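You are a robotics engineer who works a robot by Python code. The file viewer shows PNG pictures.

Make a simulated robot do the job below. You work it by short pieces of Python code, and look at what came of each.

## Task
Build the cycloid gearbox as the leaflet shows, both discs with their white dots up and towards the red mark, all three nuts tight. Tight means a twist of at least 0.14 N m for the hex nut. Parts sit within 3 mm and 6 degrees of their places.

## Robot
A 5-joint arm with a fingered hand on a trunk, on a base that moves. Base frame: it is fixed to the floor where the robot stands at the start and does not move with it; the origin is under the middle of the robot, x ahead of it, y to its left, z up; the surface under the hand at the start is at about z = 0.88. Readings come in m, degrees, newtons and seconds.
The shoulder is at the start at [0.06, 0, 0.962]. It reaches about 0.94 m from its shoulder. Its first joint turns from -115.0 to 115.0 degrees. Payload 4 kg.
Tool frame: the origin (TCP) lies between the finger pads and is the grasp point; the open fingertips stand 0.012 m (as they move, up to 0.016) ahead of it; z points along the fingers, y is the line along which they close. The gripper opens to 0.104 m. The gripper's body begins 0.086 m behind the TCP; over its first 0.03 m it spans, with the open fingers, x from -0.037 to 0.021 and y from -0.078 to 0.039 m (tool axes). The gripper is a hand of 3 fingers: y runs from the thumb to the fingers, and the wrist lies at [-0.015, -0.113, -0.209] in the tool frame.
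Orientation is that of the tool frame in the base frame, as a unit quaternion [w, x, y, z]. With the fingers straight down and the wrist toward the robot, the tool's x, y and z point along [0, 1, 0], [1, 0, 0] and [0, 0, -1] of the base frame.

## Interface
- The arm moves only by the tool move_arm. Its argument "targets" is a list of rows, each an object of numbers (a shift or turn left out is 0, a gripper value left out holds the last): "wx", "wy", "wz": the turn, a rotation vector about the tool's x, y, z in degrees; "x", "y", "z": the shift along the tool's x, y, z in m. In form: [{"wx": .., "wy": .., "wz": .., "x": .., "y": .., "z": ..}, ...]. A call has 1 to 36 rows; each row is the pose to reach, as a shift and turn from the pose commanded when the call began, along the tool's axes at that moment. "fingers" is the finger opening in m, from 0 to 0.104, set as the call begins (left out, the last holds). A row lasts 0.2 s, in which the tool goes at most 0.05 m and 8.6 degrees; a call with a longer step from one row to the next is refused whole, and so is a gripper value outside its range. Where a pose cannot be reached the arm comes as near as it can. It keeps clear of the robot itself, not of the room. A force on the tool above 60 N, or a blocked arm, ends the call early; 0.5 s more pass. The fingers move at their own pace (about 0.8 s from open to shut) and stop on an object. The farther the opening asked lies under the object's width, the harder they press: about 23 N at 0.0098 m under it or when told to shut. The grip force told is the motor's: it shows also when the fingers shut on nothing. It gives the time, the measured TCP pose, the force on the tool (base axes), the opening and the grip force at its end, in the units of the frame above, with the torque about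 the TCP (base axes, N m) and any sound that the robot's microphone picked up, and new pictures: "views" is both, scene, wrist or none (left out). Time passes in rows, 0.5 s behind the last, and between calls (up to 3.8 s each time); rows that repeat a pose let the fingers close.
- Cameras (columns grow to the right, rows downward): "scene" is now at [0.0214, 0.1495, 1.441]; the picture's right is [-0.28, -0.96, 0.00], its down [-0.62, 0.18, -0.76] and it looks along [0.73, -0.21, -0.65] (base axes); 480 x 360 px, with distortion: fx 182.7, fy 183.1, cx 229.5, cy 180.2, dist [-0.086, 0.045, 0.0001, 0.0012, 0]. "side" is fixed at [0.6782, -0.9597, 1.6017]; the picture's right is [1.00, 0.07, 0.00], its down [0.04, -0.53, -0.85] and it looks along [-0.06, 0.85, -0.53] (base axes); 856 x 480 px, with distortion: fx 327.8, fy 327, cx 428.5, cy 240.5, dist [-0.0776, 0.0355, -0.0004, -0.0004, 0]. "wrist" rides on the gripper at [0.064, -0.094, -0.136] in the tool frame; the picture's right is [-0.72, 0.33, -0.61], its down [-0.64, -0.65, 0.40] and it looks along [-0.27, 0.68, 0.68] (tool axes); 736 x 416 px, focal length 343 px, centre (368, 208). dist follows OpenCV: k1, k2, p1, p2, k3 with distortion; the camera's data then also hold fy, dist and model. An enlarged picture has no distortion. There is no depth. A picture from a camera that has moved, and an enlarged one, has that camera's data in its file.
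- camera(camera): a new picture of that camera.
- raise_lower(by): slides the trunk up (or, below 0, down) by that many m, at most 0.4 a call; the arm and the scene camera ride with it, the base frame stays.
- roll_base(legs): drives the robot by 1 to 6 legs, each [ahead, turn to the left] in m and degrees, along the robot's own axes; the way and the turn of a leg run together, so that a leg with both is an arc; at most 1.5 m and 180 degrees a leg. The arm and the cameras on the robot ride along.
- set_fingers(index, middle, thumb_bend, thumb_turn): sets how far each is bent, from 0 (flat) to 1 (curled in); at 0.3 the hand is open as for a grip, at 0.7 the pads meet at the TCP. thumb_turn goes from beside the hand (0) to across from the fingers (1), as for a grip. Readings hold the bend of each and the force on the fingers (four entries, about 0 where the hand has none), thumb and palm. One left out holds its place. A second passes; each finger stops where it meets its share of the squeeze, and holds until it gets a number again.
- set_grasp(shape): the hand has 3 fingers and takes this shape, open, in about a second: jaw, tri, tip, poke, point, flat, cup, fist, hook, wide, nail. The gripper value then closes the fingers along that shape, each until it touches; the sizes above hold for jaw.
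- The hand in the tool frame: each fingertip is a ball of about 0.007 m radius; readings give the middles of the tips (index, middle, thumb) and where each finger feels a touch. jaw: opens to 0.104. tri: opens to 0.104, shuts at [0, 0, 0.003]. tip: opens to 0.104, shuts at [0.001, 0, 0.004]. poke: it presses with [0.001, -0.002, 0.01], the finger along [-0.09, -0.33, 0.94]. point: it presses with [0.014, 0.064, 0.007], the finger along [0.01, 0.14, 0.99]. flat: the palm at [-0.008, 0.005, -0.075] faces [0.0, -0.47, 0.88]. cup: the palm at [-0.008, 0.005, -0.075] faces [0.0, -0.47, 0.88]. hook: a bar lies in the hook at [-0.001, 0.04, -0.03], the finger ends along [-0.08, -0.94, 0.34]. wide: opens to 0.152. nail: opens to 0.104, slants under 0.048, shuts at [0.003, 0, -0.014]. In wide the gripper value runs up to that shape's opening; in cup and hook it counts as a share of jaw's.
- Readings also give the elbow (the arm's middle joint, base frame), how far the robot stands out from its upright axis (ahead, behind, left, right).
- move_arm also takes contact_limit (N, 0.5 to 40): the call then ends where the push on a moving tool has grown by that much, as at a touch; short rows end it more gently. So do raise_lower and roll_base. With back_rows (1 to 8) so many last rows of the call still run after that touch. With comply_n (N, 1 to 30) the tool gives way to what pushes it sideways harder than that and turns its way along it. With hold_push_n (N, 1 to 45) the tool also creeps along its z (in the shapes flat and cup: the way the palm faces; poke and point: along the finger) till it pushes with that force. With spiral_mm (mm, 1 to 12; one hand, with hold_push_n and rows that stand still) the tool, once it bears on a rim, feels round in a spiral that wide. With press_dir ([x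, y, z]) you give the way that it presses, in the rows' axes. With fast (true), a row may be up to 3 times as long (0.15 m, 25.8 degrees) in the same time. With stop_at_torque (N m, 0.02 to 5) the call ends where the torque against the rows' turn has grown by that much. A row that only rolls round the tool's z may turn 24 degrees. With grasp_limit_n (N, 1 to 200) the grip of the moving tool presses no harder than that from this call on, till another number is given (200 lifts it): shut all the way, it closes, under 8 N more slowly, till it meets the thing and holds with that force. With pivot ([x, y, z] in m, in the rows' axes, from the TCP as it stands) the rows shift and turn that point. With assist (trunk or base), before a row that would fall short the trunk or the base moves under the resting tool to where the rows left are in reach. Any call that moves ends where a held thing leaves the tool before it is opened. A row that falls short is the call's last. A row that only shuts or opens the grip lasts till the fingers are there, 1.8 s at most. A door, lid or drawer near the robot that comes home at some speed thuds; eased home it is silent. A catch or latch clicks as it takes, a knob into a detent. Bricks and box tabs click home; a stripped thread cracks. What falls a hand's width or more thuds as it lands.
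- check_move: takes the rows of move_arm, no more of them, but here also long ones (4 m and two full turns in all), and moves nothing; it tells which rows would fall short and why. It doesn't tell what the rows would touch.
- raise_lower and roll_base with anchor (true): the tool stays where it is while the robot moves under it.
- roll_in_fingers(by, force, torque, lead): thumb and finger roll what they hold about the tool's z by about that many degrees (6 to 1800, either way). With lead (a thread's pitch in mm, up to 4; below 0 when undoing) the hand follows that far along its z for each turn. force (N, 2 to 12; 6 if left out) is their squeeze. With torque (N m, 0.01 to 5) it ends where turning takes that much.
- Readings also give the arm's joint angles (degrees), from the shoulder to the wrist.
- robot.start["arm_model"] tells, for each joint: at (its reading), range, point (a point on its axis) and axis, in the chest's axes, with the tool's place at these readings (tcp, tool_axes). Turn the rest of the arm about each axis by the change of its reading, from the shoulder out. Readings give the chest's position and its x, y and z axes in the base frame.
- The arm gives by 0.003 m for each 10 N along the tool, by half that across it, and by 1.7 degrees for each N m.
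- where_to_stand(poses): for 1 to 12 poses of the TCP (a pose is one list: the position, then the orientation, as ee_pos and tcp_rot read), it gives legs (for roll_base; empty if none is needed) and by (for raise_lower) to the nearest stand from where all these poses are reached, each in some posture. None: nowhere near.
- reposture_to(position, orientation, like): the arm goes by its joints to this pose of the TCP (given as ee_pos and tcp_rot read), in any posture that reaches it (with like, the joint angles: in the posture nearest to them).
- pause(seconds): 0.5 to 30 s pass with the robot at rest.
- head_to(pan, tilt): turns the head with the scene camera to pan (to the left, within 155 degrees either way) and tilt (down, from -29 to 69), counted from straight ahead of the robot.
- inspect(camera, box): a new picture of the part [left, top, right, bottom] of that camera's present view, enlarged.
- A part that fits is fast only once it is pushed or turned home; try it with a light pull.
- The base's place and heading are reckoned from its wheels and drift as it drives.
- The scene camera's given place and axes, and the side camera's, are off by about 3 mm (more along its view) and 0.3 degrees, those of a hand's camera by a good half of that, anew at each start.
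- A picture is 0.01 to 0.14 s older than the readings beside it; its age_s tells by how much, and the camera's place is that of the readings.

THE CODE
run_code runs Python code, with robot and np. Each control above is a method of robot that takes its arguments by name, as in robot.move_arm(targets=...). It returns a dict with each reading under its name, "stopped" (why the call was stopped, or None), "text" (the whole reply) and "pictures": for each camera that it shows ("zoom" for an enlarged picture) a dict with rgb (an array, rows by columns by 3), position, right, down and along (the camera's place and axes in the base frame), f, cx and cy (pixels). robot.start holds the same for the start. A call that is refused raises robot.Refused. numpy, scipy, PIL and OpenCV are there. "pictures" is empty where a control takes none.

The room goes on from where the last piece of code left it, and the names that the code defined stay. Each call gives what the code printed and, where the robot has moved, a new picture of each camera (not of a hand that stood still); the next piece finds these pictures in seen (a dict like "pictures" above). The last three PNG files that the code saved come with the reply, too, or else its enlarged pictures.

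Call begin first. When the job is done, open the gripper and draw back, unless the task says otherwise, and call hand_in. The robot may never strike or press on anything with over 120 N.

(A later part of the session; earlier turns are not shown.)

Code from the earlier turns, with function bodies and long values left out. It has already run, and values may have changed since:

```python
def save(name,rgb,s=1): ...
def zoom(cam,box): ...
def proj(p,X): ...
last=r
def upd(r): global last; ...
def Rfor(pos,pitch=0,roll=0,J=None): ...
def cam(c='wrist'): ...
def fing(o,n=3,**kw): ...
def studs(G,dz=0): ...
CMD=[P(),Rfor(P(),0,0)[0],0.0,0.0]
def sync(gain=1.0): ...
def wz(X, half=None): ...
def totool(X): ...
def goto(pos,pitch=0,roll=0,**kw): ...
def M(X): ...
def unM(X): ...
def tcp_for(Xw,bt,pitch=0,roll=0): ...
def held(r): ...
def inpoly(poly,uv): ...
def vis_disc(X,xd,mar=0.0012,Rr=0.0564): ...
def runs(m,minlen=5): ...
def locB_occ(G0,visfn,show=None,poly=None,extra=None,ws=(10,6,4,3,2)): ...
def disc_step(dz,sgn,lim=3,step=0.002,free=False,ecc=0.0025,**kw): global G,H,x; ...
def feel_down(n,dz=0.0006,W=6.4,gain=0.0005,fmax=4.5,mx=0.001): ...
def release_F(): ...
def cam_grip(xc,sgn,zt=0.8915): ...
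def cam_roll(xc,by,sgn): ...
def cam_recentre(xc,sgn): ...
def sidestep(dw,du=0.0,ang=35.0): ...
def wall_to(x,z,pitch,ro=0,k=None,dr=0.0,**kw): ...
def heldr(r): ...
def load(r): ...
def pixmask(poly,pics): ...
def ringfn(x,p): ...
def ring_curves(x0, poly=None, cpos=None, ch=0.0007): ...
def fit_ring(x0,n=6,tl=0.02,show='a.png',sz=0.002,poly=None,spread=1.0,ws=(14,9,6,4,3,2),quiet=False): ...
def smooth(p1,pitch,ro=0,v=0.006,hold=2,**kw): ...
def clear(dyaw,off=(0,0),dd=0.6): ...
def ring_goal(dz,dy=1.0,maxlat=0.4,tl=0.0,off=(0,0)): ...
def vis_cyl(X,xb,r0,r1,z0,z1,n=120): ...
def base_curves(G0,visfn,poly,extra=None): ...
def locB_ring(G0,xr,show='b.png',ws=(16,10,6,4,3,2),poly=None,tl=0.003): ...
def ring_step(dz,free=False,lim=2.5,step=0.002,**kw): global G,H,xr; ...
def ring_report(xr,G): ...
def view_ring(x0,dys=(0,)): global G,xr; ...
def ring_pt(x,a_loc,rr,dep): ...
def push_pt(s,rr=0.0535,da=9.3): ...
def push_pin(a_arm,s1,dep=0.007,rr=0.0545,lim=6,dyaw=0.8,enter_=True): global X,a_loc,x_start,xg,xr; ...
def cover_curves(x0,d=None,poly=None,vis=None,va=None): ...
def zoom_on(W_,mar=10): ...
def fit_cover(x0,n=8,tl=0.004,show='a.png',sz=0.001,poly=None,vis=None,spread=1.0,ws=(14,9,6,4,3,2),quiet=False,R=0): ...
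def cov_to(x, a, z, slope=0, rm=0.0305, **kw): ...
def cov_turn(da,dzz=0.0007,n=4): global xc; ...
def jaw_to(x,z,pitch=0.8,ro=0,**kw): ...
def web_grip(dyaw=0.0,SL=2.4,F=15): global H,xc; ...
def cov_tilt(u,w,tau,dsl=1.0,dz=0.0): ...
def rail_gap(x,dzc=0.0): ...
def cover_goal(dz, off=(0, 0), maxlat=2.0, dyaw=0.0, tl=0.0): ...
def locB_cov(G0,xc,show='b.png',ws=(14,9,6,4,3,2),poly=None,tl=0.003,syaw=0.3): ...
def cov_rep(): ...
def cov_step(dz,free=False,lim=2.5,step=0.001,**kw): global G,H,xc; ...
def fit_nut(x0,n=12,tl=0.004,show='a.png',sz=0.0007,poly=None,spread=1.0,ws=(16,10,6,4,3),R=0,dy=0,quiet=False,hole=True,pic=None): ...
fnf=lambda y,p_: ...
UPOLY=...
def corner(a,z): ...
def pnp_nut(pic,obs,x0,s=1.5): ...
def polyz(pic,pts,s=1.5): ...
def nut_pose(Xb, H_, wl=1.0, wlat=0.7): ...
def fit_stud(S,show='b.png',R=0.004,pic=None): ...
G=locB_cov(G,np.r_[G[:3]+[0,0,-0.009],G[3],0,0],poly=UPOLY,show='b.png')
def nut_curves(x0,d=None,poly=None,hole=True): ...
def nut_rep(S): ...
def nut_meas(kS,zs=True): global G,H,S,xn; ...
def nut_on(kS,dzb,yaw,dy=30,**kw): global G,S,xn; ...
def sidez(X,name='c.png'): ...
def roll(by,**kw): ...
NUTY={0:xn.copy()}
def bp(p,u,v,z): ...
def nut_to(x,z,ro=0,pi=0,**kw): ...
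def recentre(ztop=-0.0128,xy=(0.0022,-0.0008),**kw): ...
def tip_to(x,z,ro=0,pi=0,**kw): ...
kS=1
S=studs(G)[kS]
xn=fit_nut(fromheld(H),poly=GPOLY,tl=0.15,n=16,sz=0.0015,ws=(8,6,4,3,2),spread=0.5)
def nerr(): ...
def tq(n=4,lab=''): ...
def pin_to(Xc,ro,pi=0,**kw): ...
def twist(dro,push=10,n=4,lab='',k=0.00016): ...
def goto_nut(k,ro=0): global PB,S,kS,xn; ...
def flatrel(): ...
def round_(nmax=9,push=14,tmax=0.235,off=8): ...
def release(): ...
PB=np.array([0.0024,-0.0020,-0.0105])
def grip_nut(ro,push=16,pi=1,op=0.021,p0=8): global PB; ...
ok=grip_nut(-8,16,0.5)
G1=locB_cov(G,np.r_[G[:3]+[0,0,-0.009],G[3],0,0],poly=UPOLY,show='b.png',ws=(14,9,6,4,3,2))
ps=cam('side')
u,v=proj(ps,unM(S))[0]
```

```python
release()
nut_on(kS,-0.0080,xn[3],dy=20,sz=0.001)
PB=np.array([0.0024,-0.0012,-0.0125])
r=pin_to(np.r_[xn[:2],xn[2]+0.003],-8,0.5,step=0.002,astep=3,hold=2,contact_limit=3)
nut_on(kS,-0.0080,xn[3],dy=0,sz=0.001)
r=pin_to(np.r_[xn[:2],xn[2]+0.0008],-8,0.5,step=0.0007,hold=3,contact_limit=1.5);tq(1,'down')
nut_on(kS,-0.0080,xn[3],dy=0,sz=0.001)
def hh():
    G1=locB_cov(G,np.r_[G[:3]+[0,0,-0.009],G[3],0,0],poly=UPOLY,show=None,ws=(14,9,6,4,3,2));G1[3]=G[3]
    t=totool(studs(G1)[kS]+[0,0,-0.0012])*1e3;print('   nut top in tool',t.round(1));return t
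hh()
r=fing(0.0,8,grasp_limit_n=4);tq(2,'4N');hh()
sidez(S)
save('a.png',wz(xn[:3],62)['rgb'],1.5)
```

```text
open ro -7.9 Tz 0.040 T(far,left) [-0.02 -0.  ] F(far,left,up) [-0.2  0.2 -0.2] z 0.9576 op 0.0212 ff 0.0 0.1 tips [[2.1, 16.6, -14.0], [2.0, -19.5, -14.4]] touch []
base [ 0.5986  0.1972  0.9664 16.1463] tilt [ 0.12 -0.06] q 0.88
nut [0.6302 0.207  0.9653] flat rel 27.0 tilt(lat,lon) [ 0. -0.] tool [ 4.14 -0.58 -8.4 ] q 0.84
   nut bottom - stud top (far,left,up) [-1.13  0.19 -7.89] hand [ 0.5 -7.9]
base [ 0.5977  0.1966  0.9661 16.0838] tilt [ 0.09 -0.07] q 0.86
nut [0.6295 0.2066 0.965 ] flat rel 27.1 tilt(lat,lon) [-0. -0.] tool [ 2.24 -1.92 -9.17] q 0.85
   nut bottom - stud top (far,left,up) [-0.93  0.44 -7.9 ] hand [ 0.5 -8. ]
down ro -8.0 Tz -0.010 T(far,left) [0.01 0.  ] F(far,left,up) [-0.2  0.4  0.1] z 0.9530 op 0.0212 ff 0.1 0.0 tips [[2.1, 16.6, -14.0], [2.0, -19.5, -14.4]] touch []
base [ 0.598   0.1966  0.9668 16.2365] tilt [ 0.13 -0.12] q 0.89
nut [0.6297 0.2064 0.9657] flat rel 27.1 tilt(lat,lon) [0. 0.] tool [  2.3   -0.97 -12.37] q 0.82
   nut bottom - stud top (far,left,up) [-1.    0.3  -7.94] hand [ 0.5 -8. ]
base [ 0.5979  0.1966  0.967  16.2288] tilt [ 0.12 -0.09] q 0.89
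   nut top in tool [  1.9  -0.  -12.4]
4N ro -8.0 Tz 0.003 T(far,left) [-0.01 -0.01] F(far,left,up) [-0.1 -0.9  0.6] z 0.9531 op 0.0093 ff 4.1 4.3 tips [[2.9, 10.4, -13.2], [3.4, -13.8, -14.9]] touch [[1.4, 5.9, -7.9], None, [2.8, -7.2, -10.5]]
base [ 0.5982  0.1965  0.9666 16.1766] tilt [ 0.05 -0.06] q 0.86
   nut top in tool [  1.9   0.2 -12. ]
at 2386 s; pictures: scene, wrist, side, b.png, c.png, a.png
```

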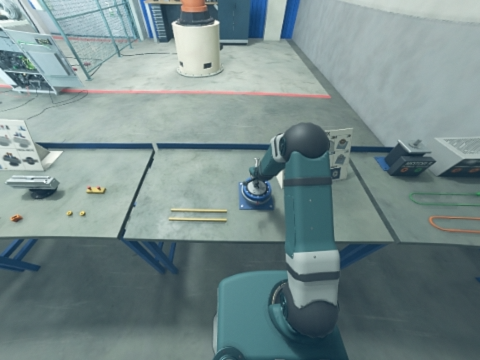

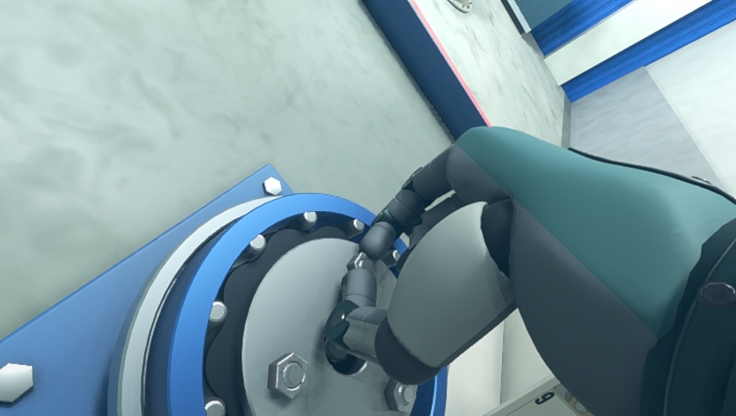

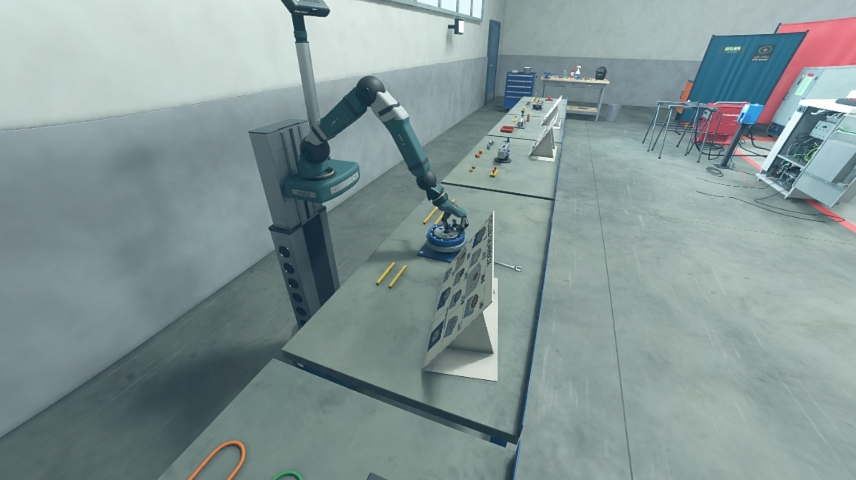

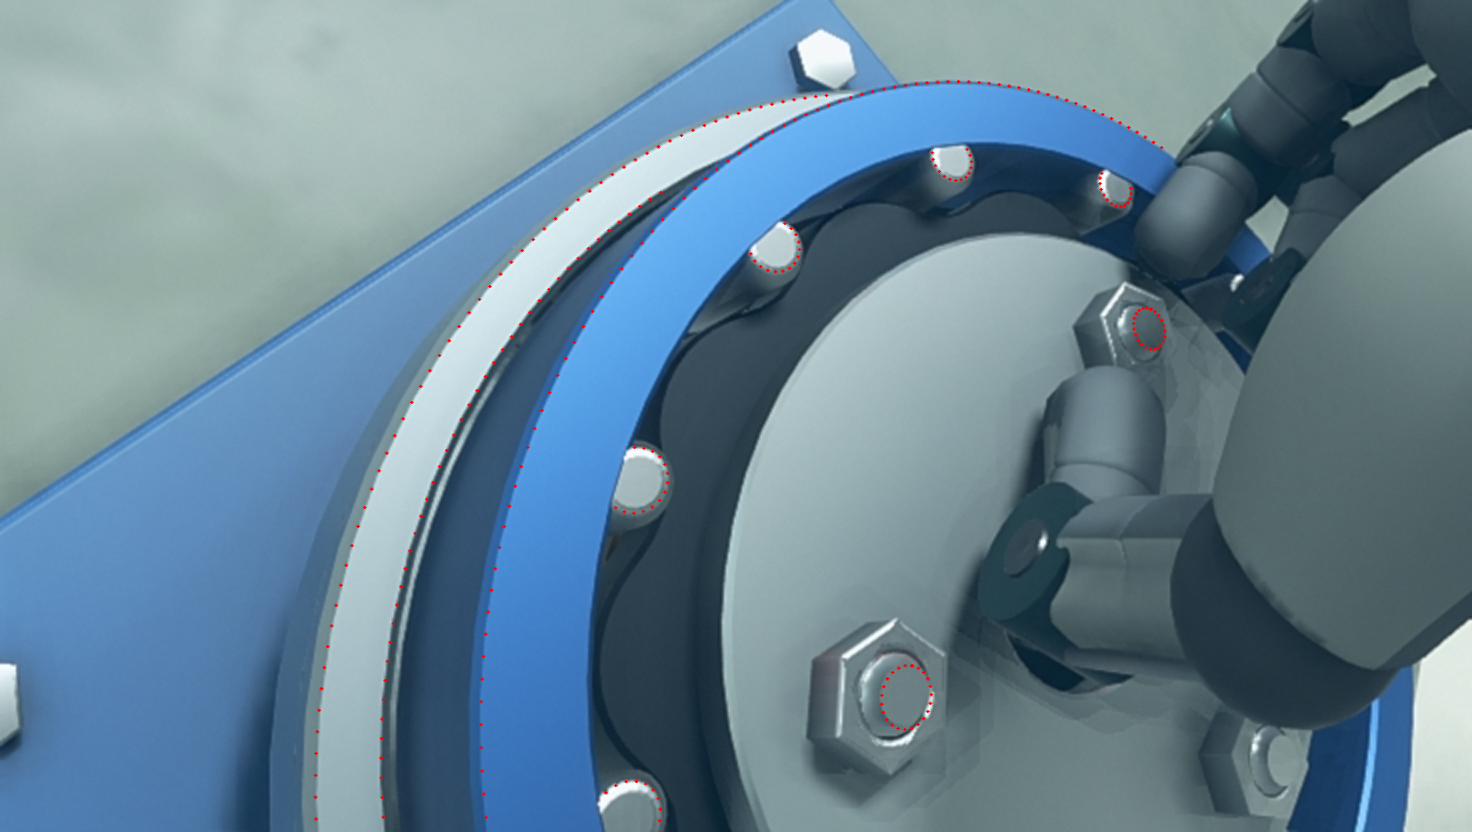

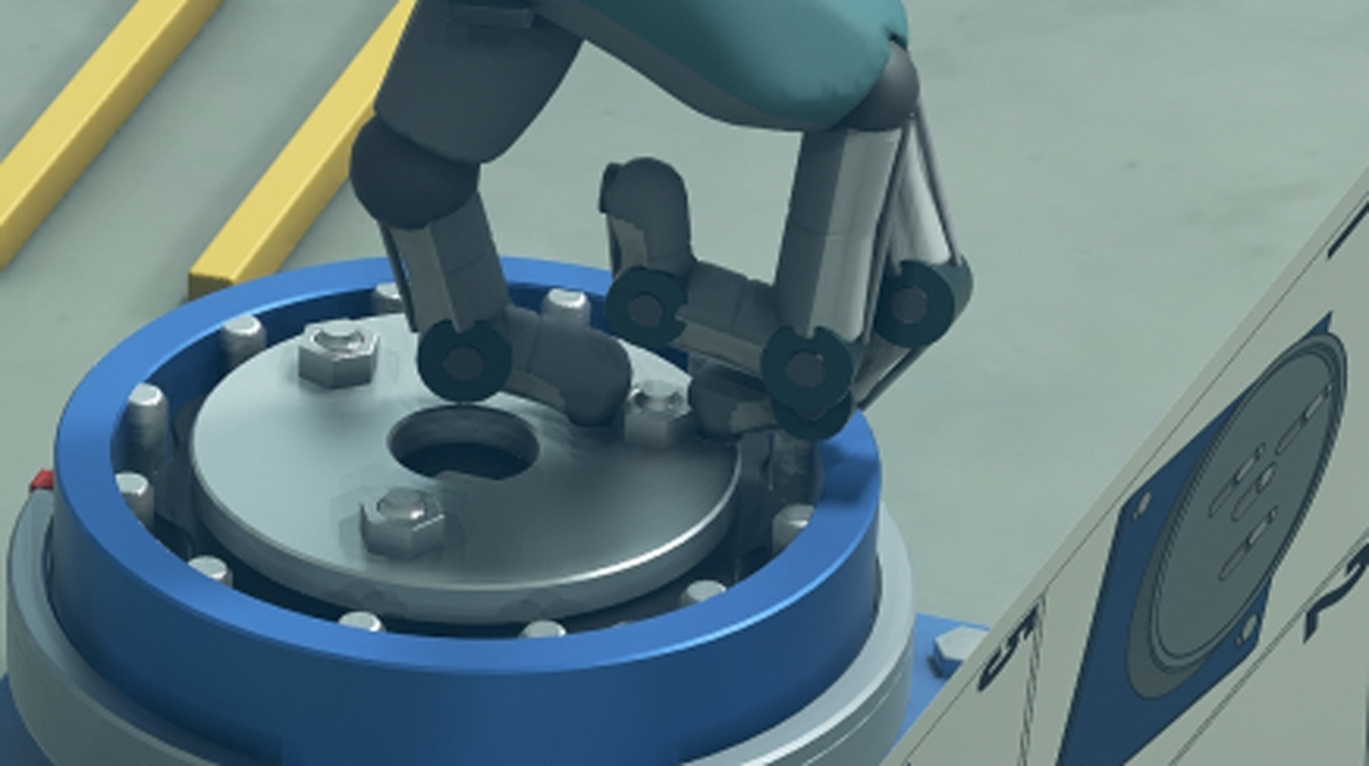

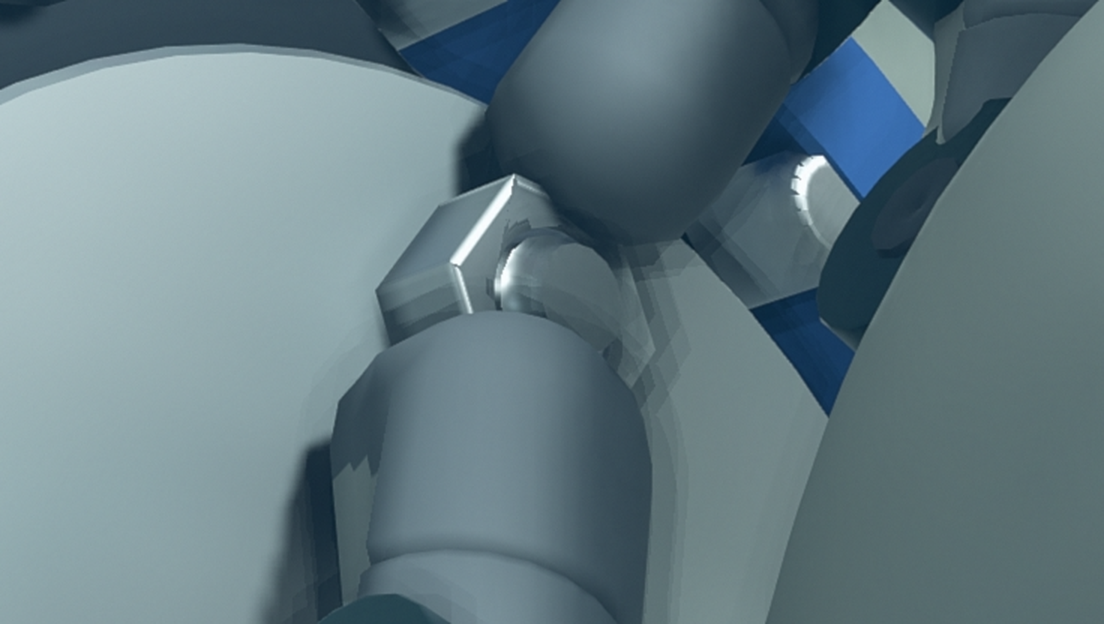

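```python
PB=np.array([0.0022,-0.0008,-0.0115])
for g in (8,12,17,200):
    r=fing(0.0,4,grasp_limit_n=g);tq(2,'%dN'%g);t=hh()
    if last['opening']<0.0065: break
    if t[2]>-11.8:
        r=goto(CMD[0]+[0,0,-0.001*min(1,t[2]+12.2)],CMD[2],CMD[3],gain=0,quiet=True,hold=1)
sidez(S)
save('a.png',wz(xn[:3],62)['rgb'],1.5)
```

```text
8N ro -8.0 Tz -0.017 T(far,left) [-0.01  0.  ] F(far,left,up) [0.9 0.5 1.7] z 0.9534 op 0.0079 ff 7.9 6.7 tips [[2.8, 10.3, -12.9], [3.4, -13.8, -14.9]] touch [[0.2, 5.8, -8.3], None, [2.7, -9.3, -7.8]]
base [ 0.5977  0.1964  0.9664 16.193 ] tilt [ 0.12 -0.09] q 0.86
   nut top in tool [  1.7  -0.3 -11.9]
12N ro -8.0 Tz 0.014 T(far,left) [0.   0.04] F(far,left,up) [1.3 0.3 1.4] z 0.9534 op 0.0079 ff 11.9 10.4 tips [[2.8, 10.3, -12.9], [3.4, -13.8, -14.9]] touch [[0.3, 6.4, -7.7], None, [3.2, -8.5, -8.4]]
base [ 0.5977  0.1964  0.9665 16.167 ] tilt [ 0.11 -0.12] q 0.85
   nut top in tool [  1.8  -0.3 -11.9]
17N ro -8.0 Tz 0.029 T(far,left) [-0.01  0.  ] F(far,left,up) [ 1.4 -0.2  1.4] z 0.9534 op 0.0078 ff 15.2 13.8 tips [[2.8, 10.3, -12.9], [3.4, -13.8, -14.9]] touch [[0.2, 5.7, -7.3], None, [2.8, -9.4, -6.9]]
base [ 0.5979  0.1965  0.9663 16.2232] tilt [ 0.06 -0.1 ] q 0.85
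   nut top in tool [  1.9  -0.1 -11.7]
200N ro -8.0 Tz 0.031 T(far,left) [ 0.03 -0.  ] F(far,left,up) [ 2.6 -1.3  3. ] z 0.9539 op 0.0067 ff 21.4 18.5 tips [[2.8, 10.3, -12.9], [1.5, -13.5, -15.1]] touch [[1.4, 6.2, -7.5], None, [3.2, -9.4, -7.6]]
base [ 0.5978  0.1963  0.9656 16.1585] tilt [ 0.09 -0.12] q 0.85
   nut top in tool [  1.6  -0.2 -11.5]
at 2395 s; pictures: scene, wrist, side, c.png, a.png
```

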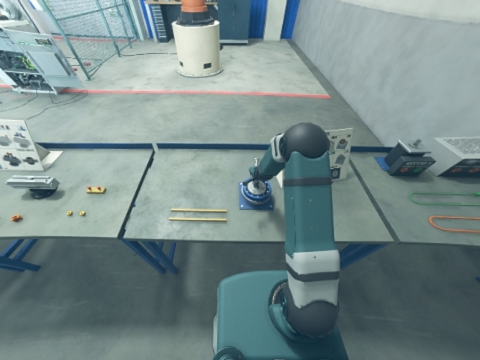

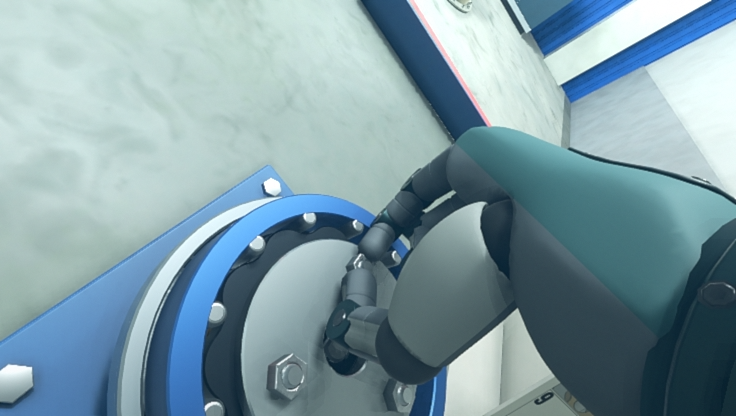

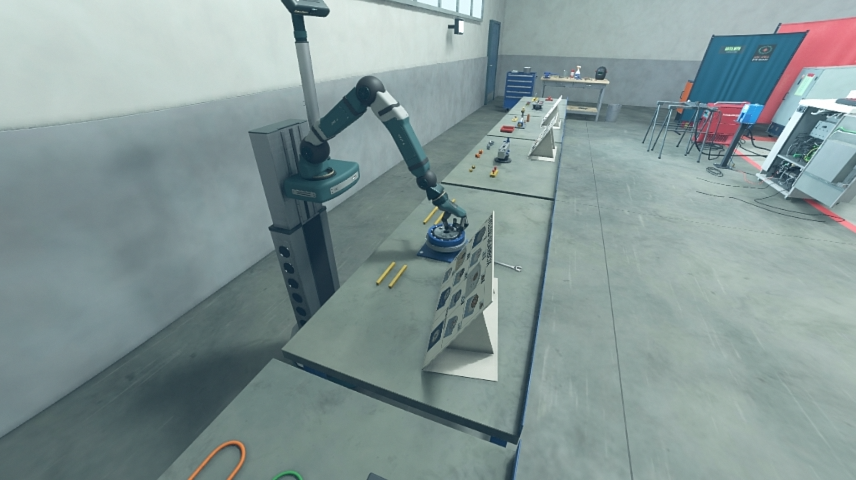

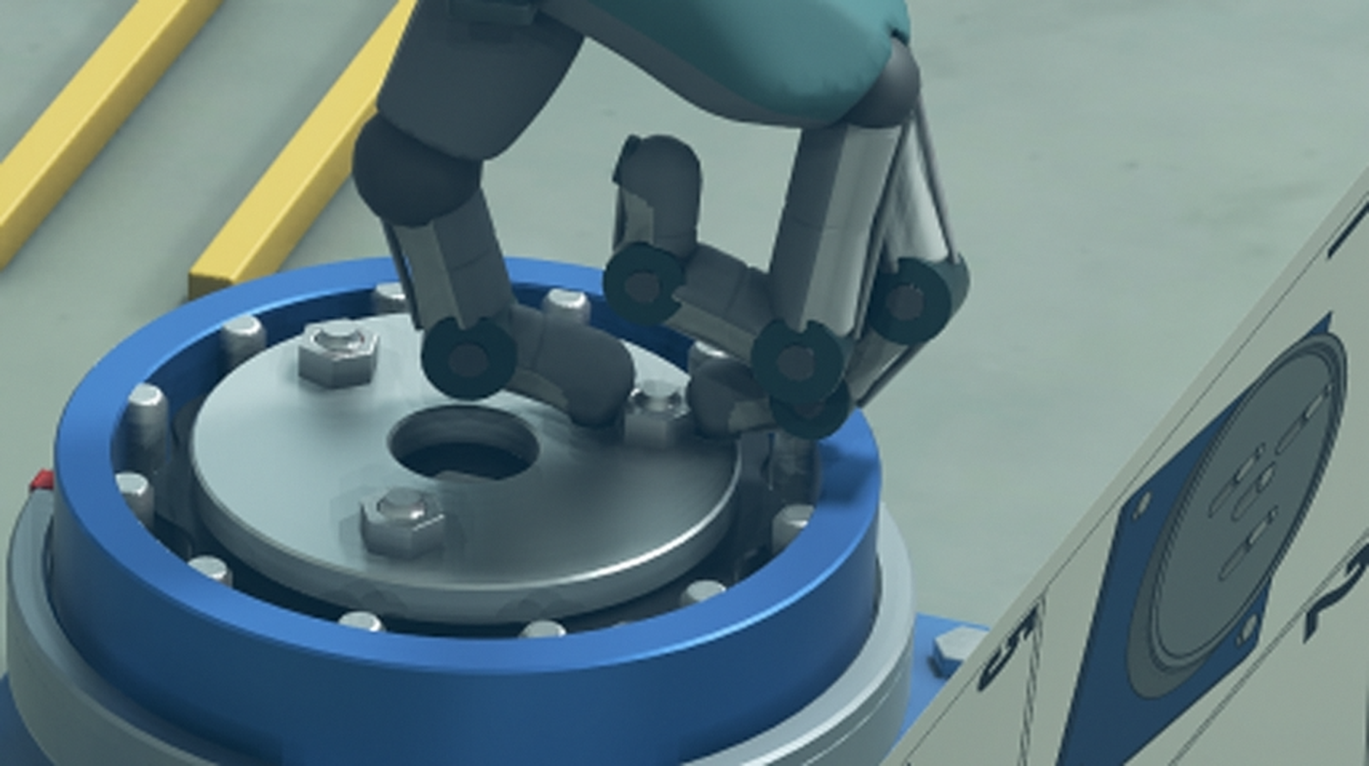

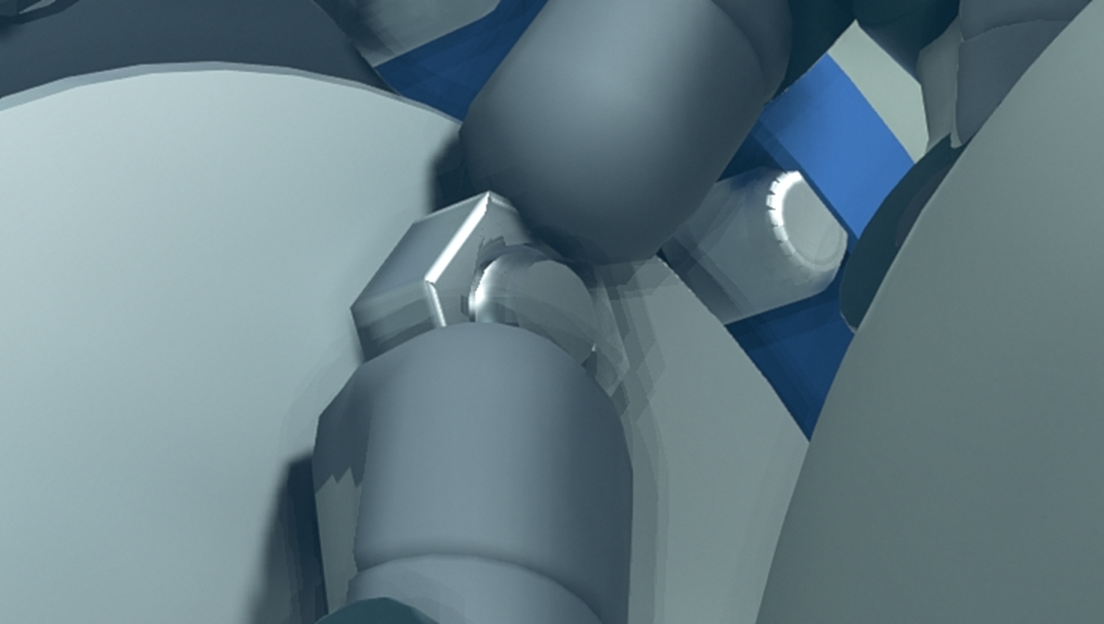

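```python
def twist0(dro,n=3,zt=-11.7):
    F=np.array(last.get('mean force',last['wrist_force']));F[2]=0
    Xp=CMD[0]+CMD[1]@PB+np.clip(0.00006*F,-0.0006,0.0006);ro=CMD[3]+dro
    r=goto(tcp_for(Xp,PB,CMD[2],ro),CMD[2],ro,astep=1.0,hold=1,quiet=True,gain=0)
    if r['stopped']: print('STOP',r['stopped'])
    return tq(n)
ts=[]
for k in range(7):
    t=twist0(3);ts.append(t)
    if t>0.235 or last['opening']<0.0055 or t<max(ts)-0.06: break
hh()
sidez(S)
save('a.png',wz(xn[:3],62)['rgb'],1.5)
```

```text
ro -5.0 Tz 0.005 T(far,left) [-0.04  0.03] F(far,left,up) [ 0.2 -2.4  5.1] z 0.9538 op 0.0067 ff 21.5 21.1 tips [[2.8, 10.3, -12.9], [1.5, -13.5, -15.1]] touch [[1.4, 5.7, -6.7], None, [2.9, -8.8, -8.1]]
 ro -2.0 Tz 0.047 T(far,left) [-0.02  0.06] F(far,left,up) [ 0.5 -1.   5.2] z 0.9527 op 0.0067 ff 21.7 21.4 tips [[2.8, 10.3, -12.9], [0.8, -12.4, -14.6]] touch [[0.9, 6.0, -7.1], None, [1.7, -8.7, -6.7]]
 ro 1.0 Tz 0.095 T(far,left) [-0.02  0.03] F(far,left,up) [ 0.8 -0.3  4.9] z 0.9527 op 0.0067 ff 21.7 22.1 tips [[2.8, 10.3, -12.9], [1.1, -14.1, -15.4]] touch [[0.8, 6.5, -6.6], None, [2.3, -9.6, -6.7]]
 ro 4.0 Tz 0.094 T(far,left) [-0.01 -0.  ] F(far,left,up) [ 0.8 -1.4  5.2] z 0.9526 op 0.0067 ff 21.5 22.0 tips [[2.8, 10.3, -12.9], [1.1, -14.1, -15.4]] touch [[1.3, 5.4, -7.4], None, [2.4, -8.9, -6.5]]
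 ro 7.0 Tz 0.097 T(far,left) [-0.01 -0.03] F(far,left,up) [ 0.8 -5.8  4.8] z 0.9524 op 0.0067 ff 22.1 22.2 tips [[2.8, 10.3, -12.9], [1.1, -14.1, -15.4]] touch [[2.1, 6.4, -6.9], None, [1.3, -8.6, -6.5]]
 ro 10.0 Tz 0.068 T(far,left) [-0.03  0.03] F(far,left,up) [ 0.3 -2.9  4.9] z 0.9523 op 0.0067 ff 21.3 21.9 tips [[2.8, 10.3, -12.9], [2.8, -15.1, -15.3]] touch [[3.3, 5.8, -7.2], None, [1.8, -9.3, -6.6]]
 ro 13.0 Tz 0.055 T(far,left) [-0.02  0.01] F(far,left,up) [-0.1 -7.6  4.3] z 0.9525 op 0.0068 ff 22.1 22.1 tips [[2.8, 10.3, -12.9], [2.8, -15.1, -15.3]] touch [[3.2, 6.4, -7.9], None, [2.4, -9.1, -6.5]]
base [ 0.5978  0.1965  0.9658 16.2184] tilt [0.28 0.07] q 0.93
   nut top in tool [  3.1  -0.5 -12.3]
at 2413 s; pictures: scene, wrist, side, c.png, a.png
```

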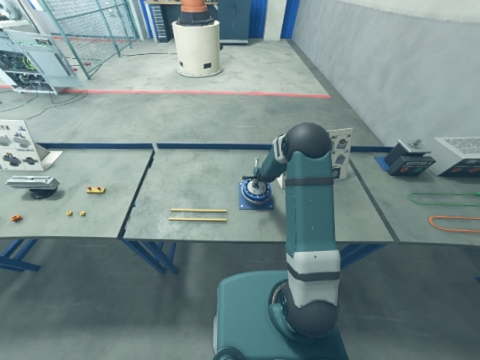

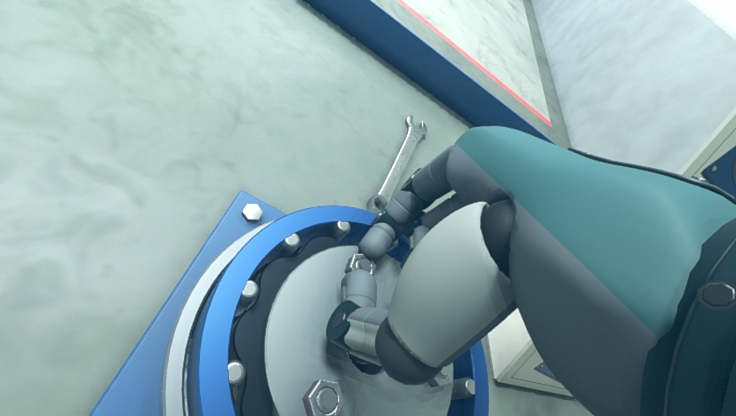

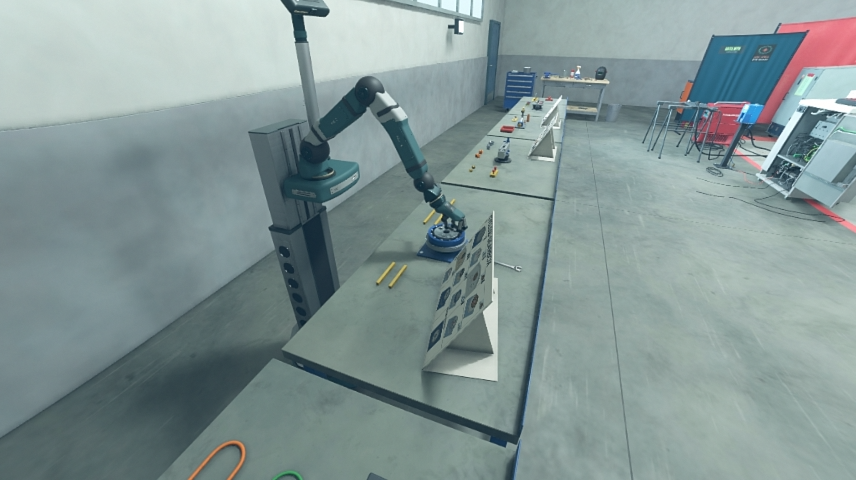

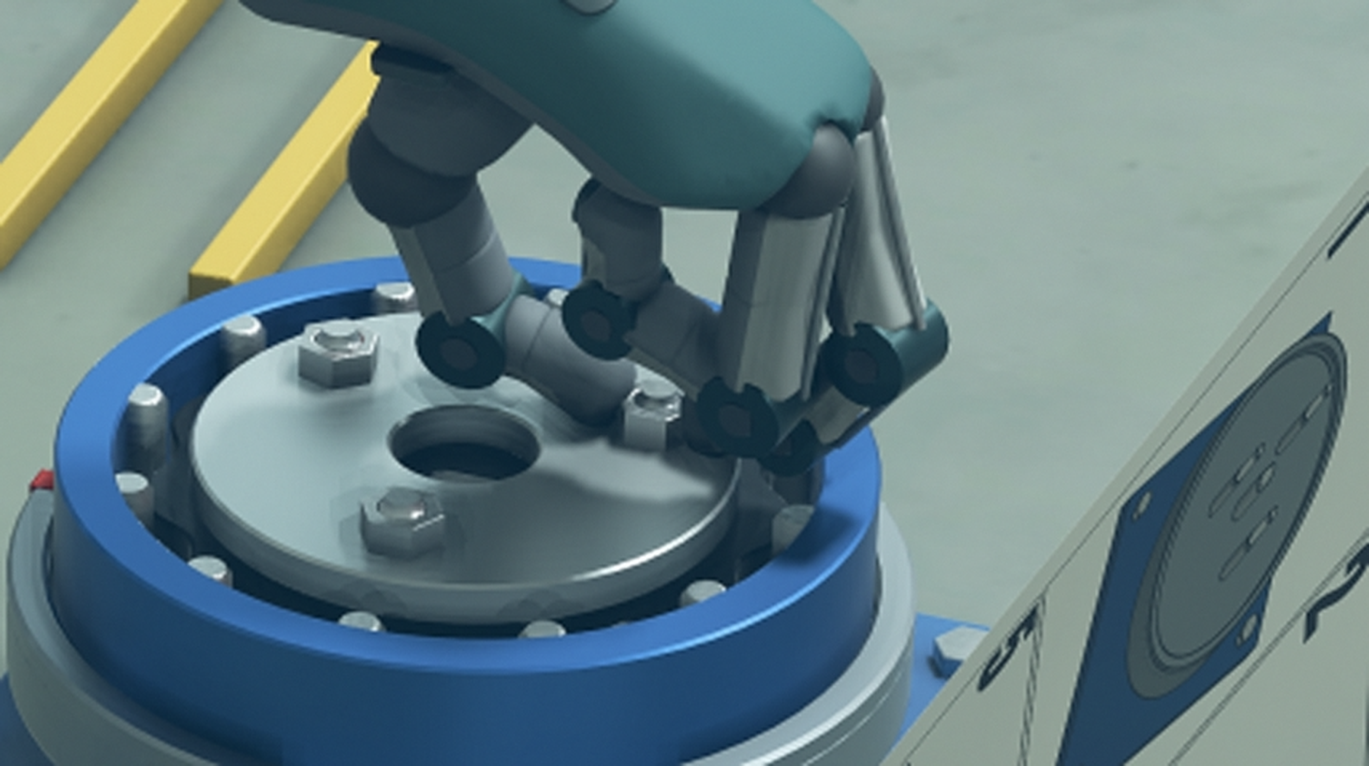

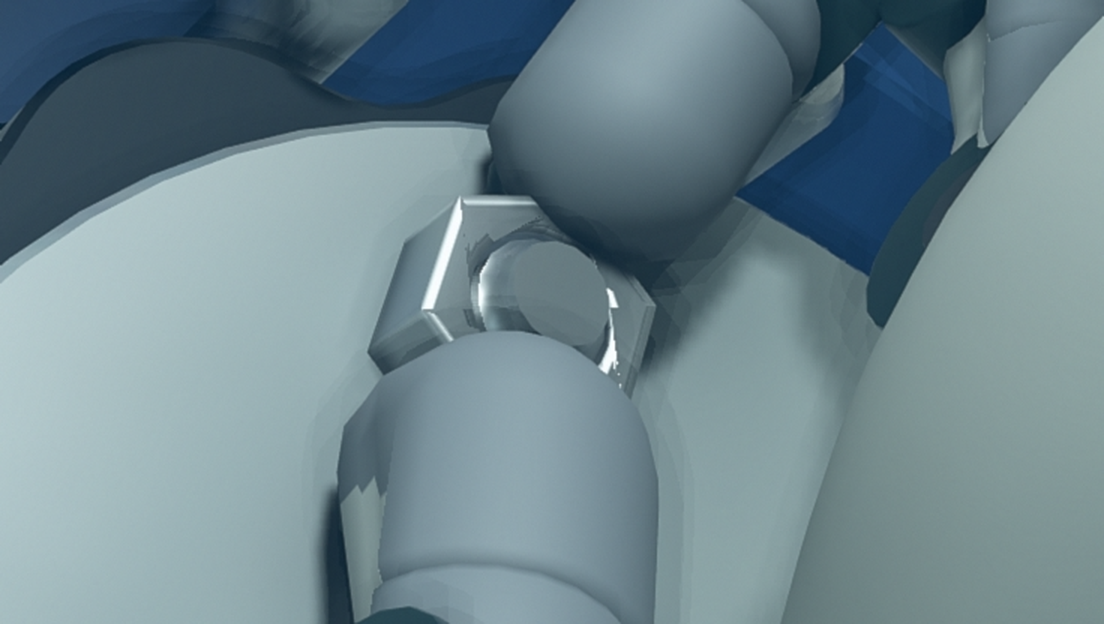

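```python
def release0():
    r=goto(CMD[0]+[0,0,0.0015],CMD[2],CMD[3],gain=0,quiet=True,fingers=0.021,hold=3)
    r=goto(CMD[0]+[0,0,0.004],CMD[2],CMD[3],gain=0,quiet=True,hold=2);sync()
def grip0(ro,pi=1.2,clear=0.0009):
    global PB
    PB=np.array([0.0024,-0.0012,-0.0115])
    r=pin_to(np.r_[xn[:2],xn[2]+0.004],ro,pi,step=0.002,astep=3,hold=2,contact_limit=3,fingers=0.021)
    nut_on(kS,-0.0080,xn[3],dy=0,sz=0.001)
    r=pin_to(np.r_[xn[:2],xn[2]+0.0015],ro,pi,step=0.002,hold=1,contact_limit=3)
    r=pin_to(np.r_[xn[:2],xn[2]-0.003],ro,pi,step=0.0004,contact_limit=1.2);tq(1,'down');t0=hh()
    F=max(0,last['mean force'][2])
    r=goto(CMD[0]+[0,0,clear+0.0003*F],pi,ro,gain=0,quiet=True,hold=2);tq(1,'up');t1=hh()
    for g in (4,10,200):
        r=fing(0.0,8 if g==4 else 4,grasp_limit_n=g);tq(2,'%dN'%g)
    hh()
release0()
nut_on(kS,-0.0080,Rfor(S)[1]+22,dy=10,sz=0.001)
ph=flatrel();print(ph)
grip0(-(ph-3)/0.84)
sidez(S)
save('a.png',wz(xn[:3],62)['rgb'],1.5)
```

```text
base [ 0.6005  0.1961  0.9661 16.2824] tilt [ 0.16 -0.02] q 0.93
nut [0.6328 0.2057 0.9647] flat rel 24.6 tilt(lat,lon) [-0. -0.] tool [ 2.18 -0.52 -7.75] q 0.75
   nut bottom - stud top (far,left,up) [-0.44  0.16 -8.27] hand [ 0.8 12.9]
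24.63613773975385
base [ 0.5999  0.1962  0.9657 15.9443] tilt [-0.11 -0.2 ] q 0.84
nut [0.6321 0.2057 0.9646] flat rel 25.5 tilt(lat,lon) [0.1 0.1] tool [ 3.59 -1.82 -7.58] q 0.96
   nut bottom - stud top (far,left,up) [-0.54 -0.01 -7.94] hand [  1.2 -25.8]
down ro -25.8 Tz -0.016 T(far,left) [ 0.03 -0.02] F(far,left,up) [-0.5 -1.1  1.9] z 0.9528 op 0.0205 ff 0.0 0.3 tips [[1.6, 17.3, -12.9], [1.7, -19.4, -15.3]] touch [None, None, [7.3, -13.4, -8.3]]
base [ 0.6     0.1965  0.9647 16.238 ] tilt [-0.2  -0.26] q 0.89
   nut top in tool [  1.9  -0.6 -13.3]
up ro -25.8 Tz 0.015 T(far,left) [-0.    0.01] F(far,left,up) [-0.8 -0.5  1.2] z 0.9530 op 0.0204 ff 0.0 0.1 tips [[1.5, 18.3, -12.5], [1.7, -19.4, -15.3]] touch []
base [ 0.6003  0.1962  0.9658 16.4347] tilt [-0.29 -0.26] q 0.85
   nut top in tool [  1.7  -0.4 -12.9]
4N ro -25.8 Tz 0.011 T(far,left) [-0.01  0.13] F(far,left,up) [-0.   2.2  3.6] z 0.9545 op 0.0068 ff 0.0 0.1 tips [[5.0, 8.8, -14.0], [3.0, -12.8, -16.1]] touch []
10N ro -25.8 Tz 0.035 T(far,left) [-0.01  0.02] F(far,left,up) [0.  1.7 4.6] z 0.9544 op 0.0052 ff 9.7 8.3 tips [[4.5, 7.7, -14.2], [2.5, -12.0, -15.7]] touch [[1.0, 5.2, -8.0], None, [3.0, -7.5, -8.6]]
200N ro -25.8 Tz 0.014 T(far,left) [-0.02 -0.01] F(far,left,up) [-0.2  1.6  5.6] z 0.9549 op 0.0031 ff 20.7 20.3 tips [[4.0, 7.1, -13.7], [3.5, -11.9, -15.4]] touch [[1.9, 5.0, -8.1], None, [2.7, -8.1, -7.6]]
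base [ 0.5999  0.1961  0.9637 16.2369] tilt [-0.25 -0.25] q 0.90
   nut top in tool [  2.3  -0.7 -10.9]
at 2431 s; pictures: scene, wrist, side, b.png, c.png, a.png
```

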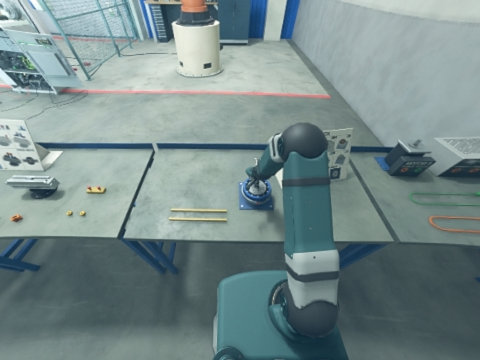

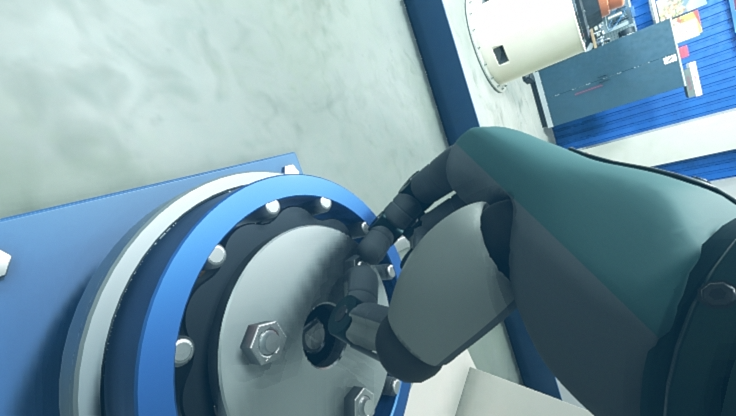

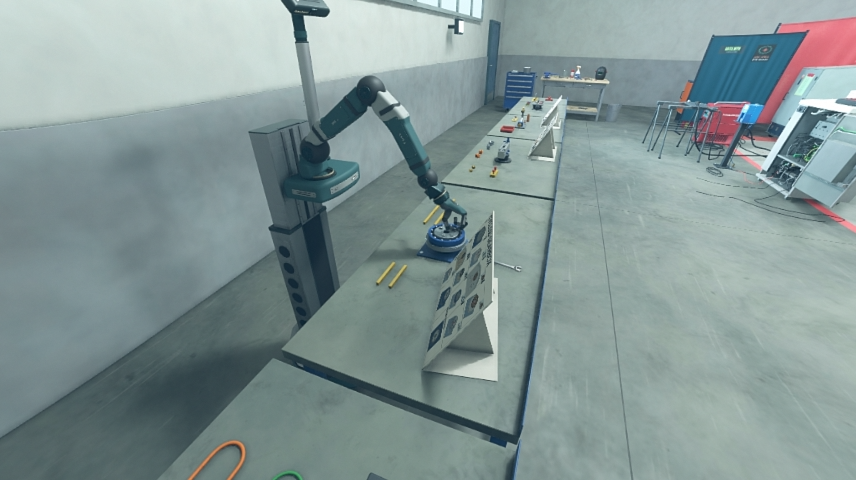

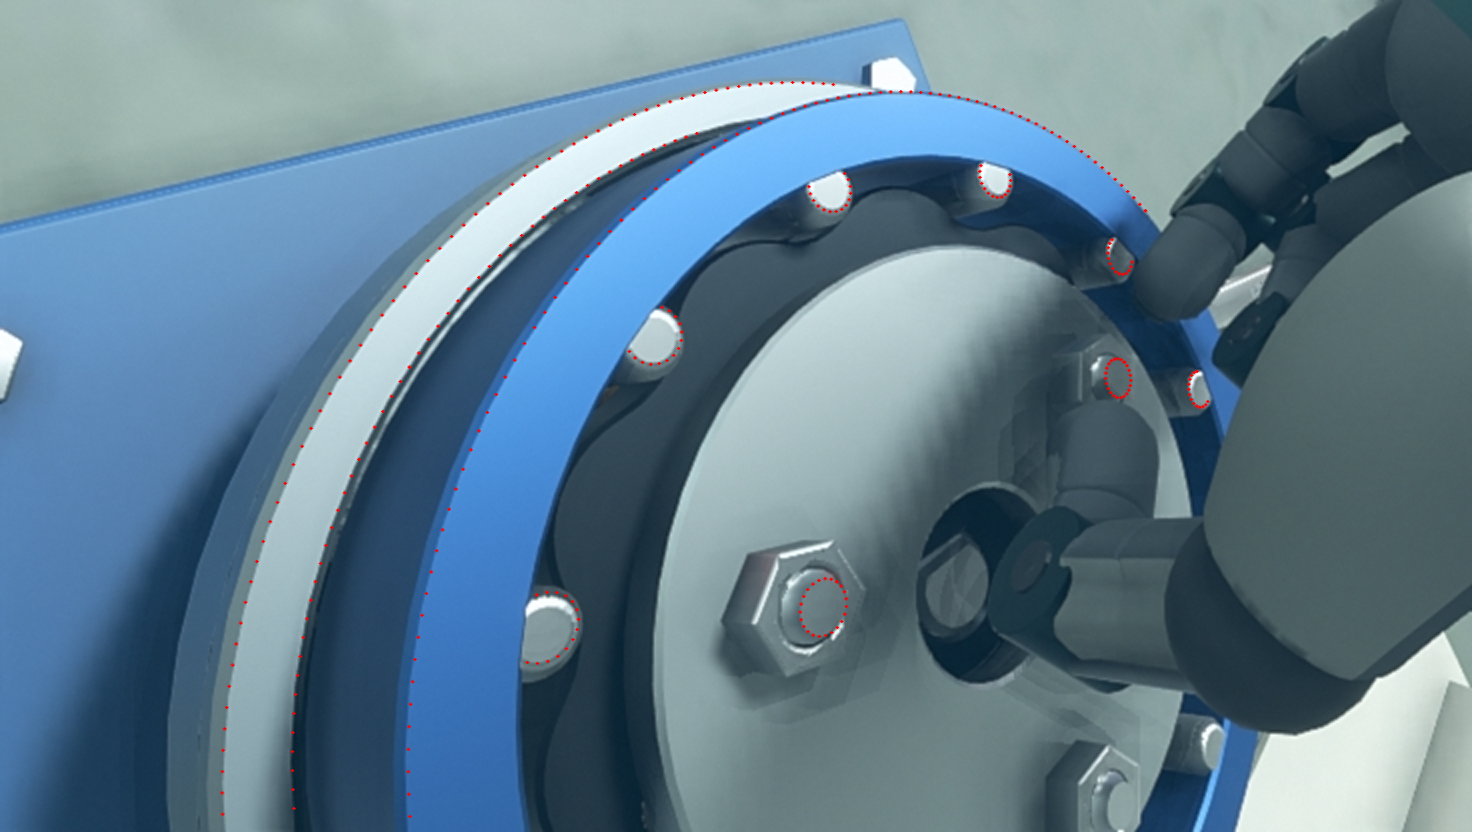

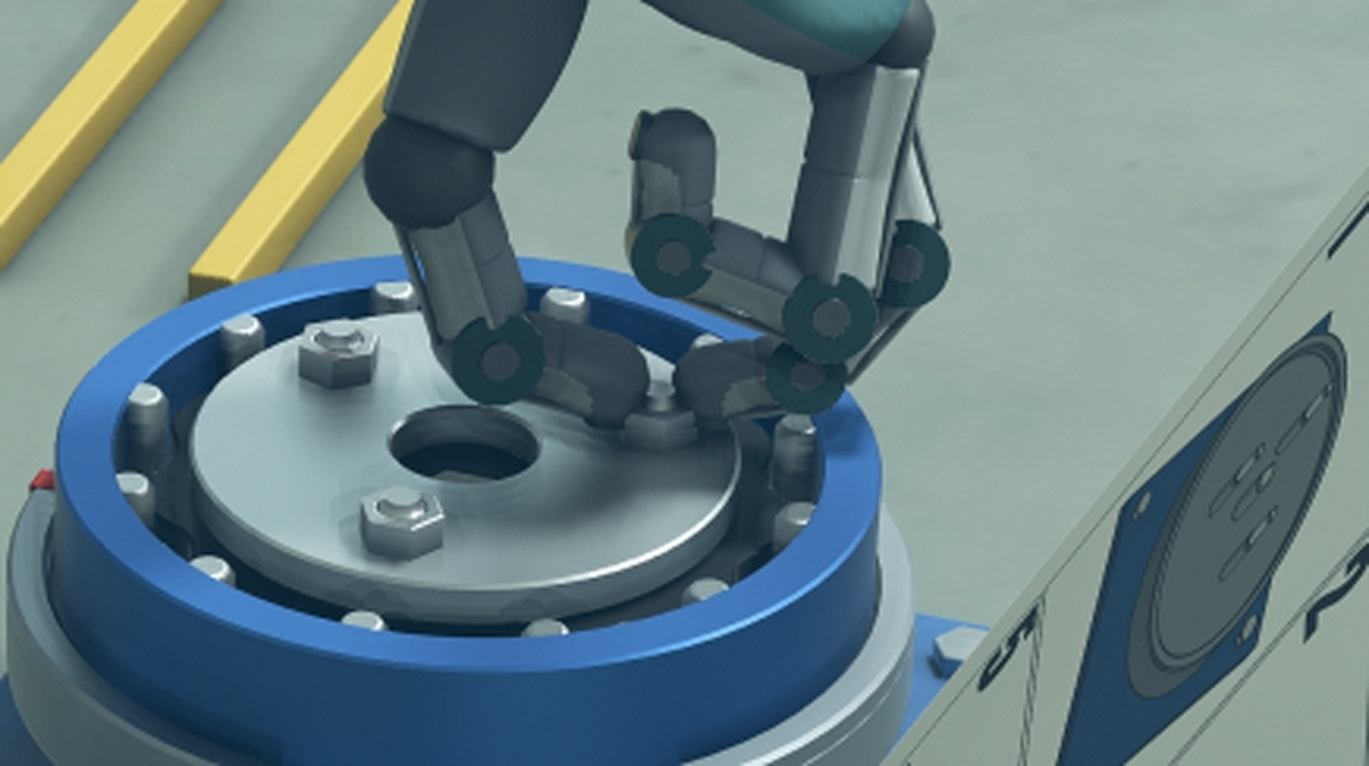

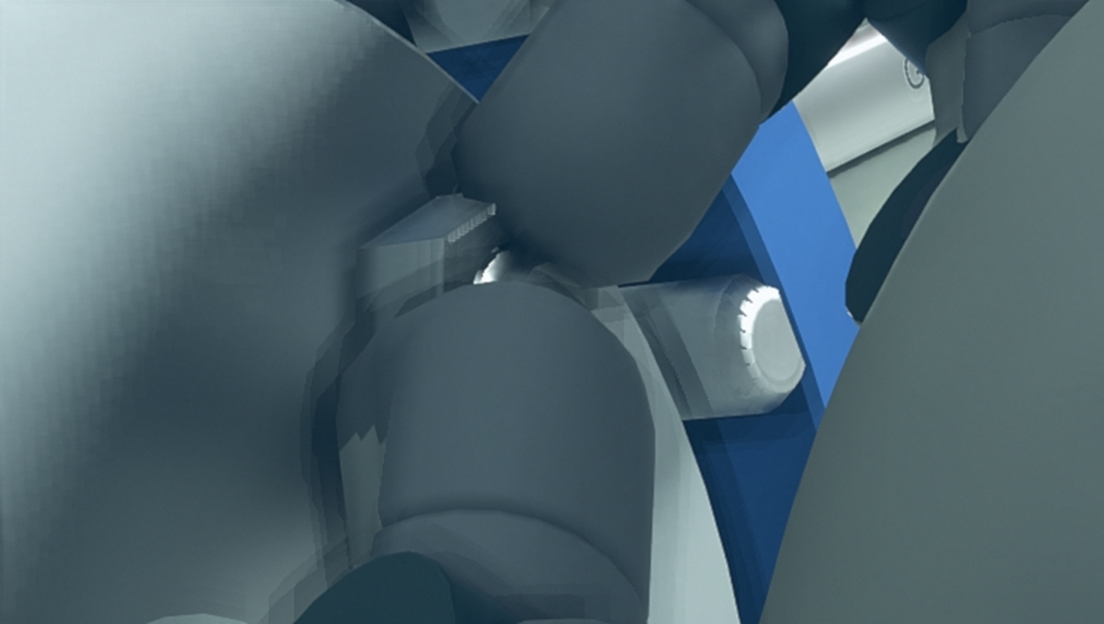

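```python
PB=np.array([0.0024,-0.0012,-0.0108])
ts=[]
for k in range(10):
    t=twist0(2.5);ts.append(t)
    if t>0.235 or last['opening']<0.002 or t<max(ts)-0.05: break
hh()
sidez(S)
save('a.png',wz(xn[:3],62)['rgb'],1.5)
```

```text
ro -23.3 Tz 0.098 T(far,left) [-0.03 -0.  ] F(far,left,up) [0.9 1.7 5.7] z 0.9548 op 0.0029 ff 21.5 20.4 tips [[4.0, 7.1, -13.7], [1.5, -11.7, -15.1]] touch [[0.7, 4.9, -7.7], None, [3.5, -8.0, -8.0]]
 ro -20.8 Tz 0.115 T(far,left) [-0.04  0.02] F(far,left,up) [0.7 0.7 5.7] z 0.9548 op 0.0026 ff 21.1 21.0 tips [[3.9, 8.1, -13.8], [1.4, -11.6, -15.4]] touch [[0.0, 4.9, -8.4], None, [5.1, -9.3, -8.3]]
 ro -18.3 Tz 0.135 T(far,left) [-0.02  0.01] F(far,left,up) [0.6 1.2 5.7] z 0.9546 op 0.0025 ff 21.3 20.7 tips [[4.0, 8.2, -12.3], [1.4, -11.6, -15.4]] touch [[-0.2, 5.2, -8.1], None, [4.6, -9.7, -8.4]]
 ro -15.8 Tz 0.106 T(far,left) [-0.03 -0.02] F(far,left,up) [3.  0.5 5.2] z 0.9545 op 0.0025 ff 22.7 19.7 tips [[4.0, 8.2, -12.3], [2.5, -11.2, -15.1]] touch [[0.1, 4.6, -8.8], None, [4.9, -9.2, -7.8]]
 ro -13.3 Tz 0.131 T(far,left) [-0.04 -0.01] F(far,left,up) [0.2 0.  7.6] z 0.9544 op 0.0025 ff 22.2 22.1 tips [[4.0, 8.2, -12.3], [2.2, -12.0, -14.9]] touch [[0.0, 4.4, -8.4], None, [4.7, -8.9, -7.8]]
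 ro -10.8 Tz 0.124 T(far,left) [-0.06  0.02] F(far,left,up) [ 0.2 -5.4  8. ] z 0.9545 op 0.0027 ff 21.4 22.8 tips [[4.0, 8.2, -12.3], [0.1, -11.5, -14.6]] touch [[-0.2, 4.8, -8.2], None, [4.8, -8.7, -7.5]]
 ro -8.3 Tz 0.127 T(far,left) [-0.04  0.  ] F(far,left,up) [ 1.1 -1.9  5.7] z 0.9545 op 0.0025 ff 22.5 21.5 tips [[4.0, 8.2, -12.3], [0.1, -11.5, -14.6]] touch [[0.0, 4.8, -8.2], None, [4.3, -8.9, -7.9]]
 ro -5.8 Tz 0.138 T(far,left) [-0.05  0.  ] F(far,left,up) [ 0.6 -2.1  5.5] z 0.9544 op 0.0025 ff 24.2 21.3 tips [[4.0, 8.2, -12.3], [2.1, -12.3, -14.8]] touch [[0.8, 3.6, -8.1], None, [4.4, -8.6, -7.9]]
 ro -3.3 Tz 0.152 T(far,left) [-0.04 -0.06] F(far,left,up) [ 3.1 -1.8  5.8] z 0.9543 op 0.0026 ff 28.4 20.0 tips [[4.0, 8.2, -12.3], [2.1, -12.3, -14.8]] touch [[0.9, 4.0, -8.3], None, [5.0, -8.7, -8.0]]
 ro -0.8 Tz 0.164 T(far,left) [-0.06 -0.01] F(far,left,up) [ 0.6 -2.7  5.7] z 0.9542 op 0.0026 ff 27.6 21.6 tips [[4.0, 8.2, -12.3], [2.1, -12.3, -14.8]] touch [[0.9, 4.0, -7.6], None, [4.7, -9.1, -8.2]]
base [ 0.6004  0.1964  0.9637 15.9859] tilt [-0.15 -0.11] q 0.91
   nut top in tool [  3.3  -0.8 -10.9]
at 2455 s; pictures: scene, wrist, side, c.png, a.png
```

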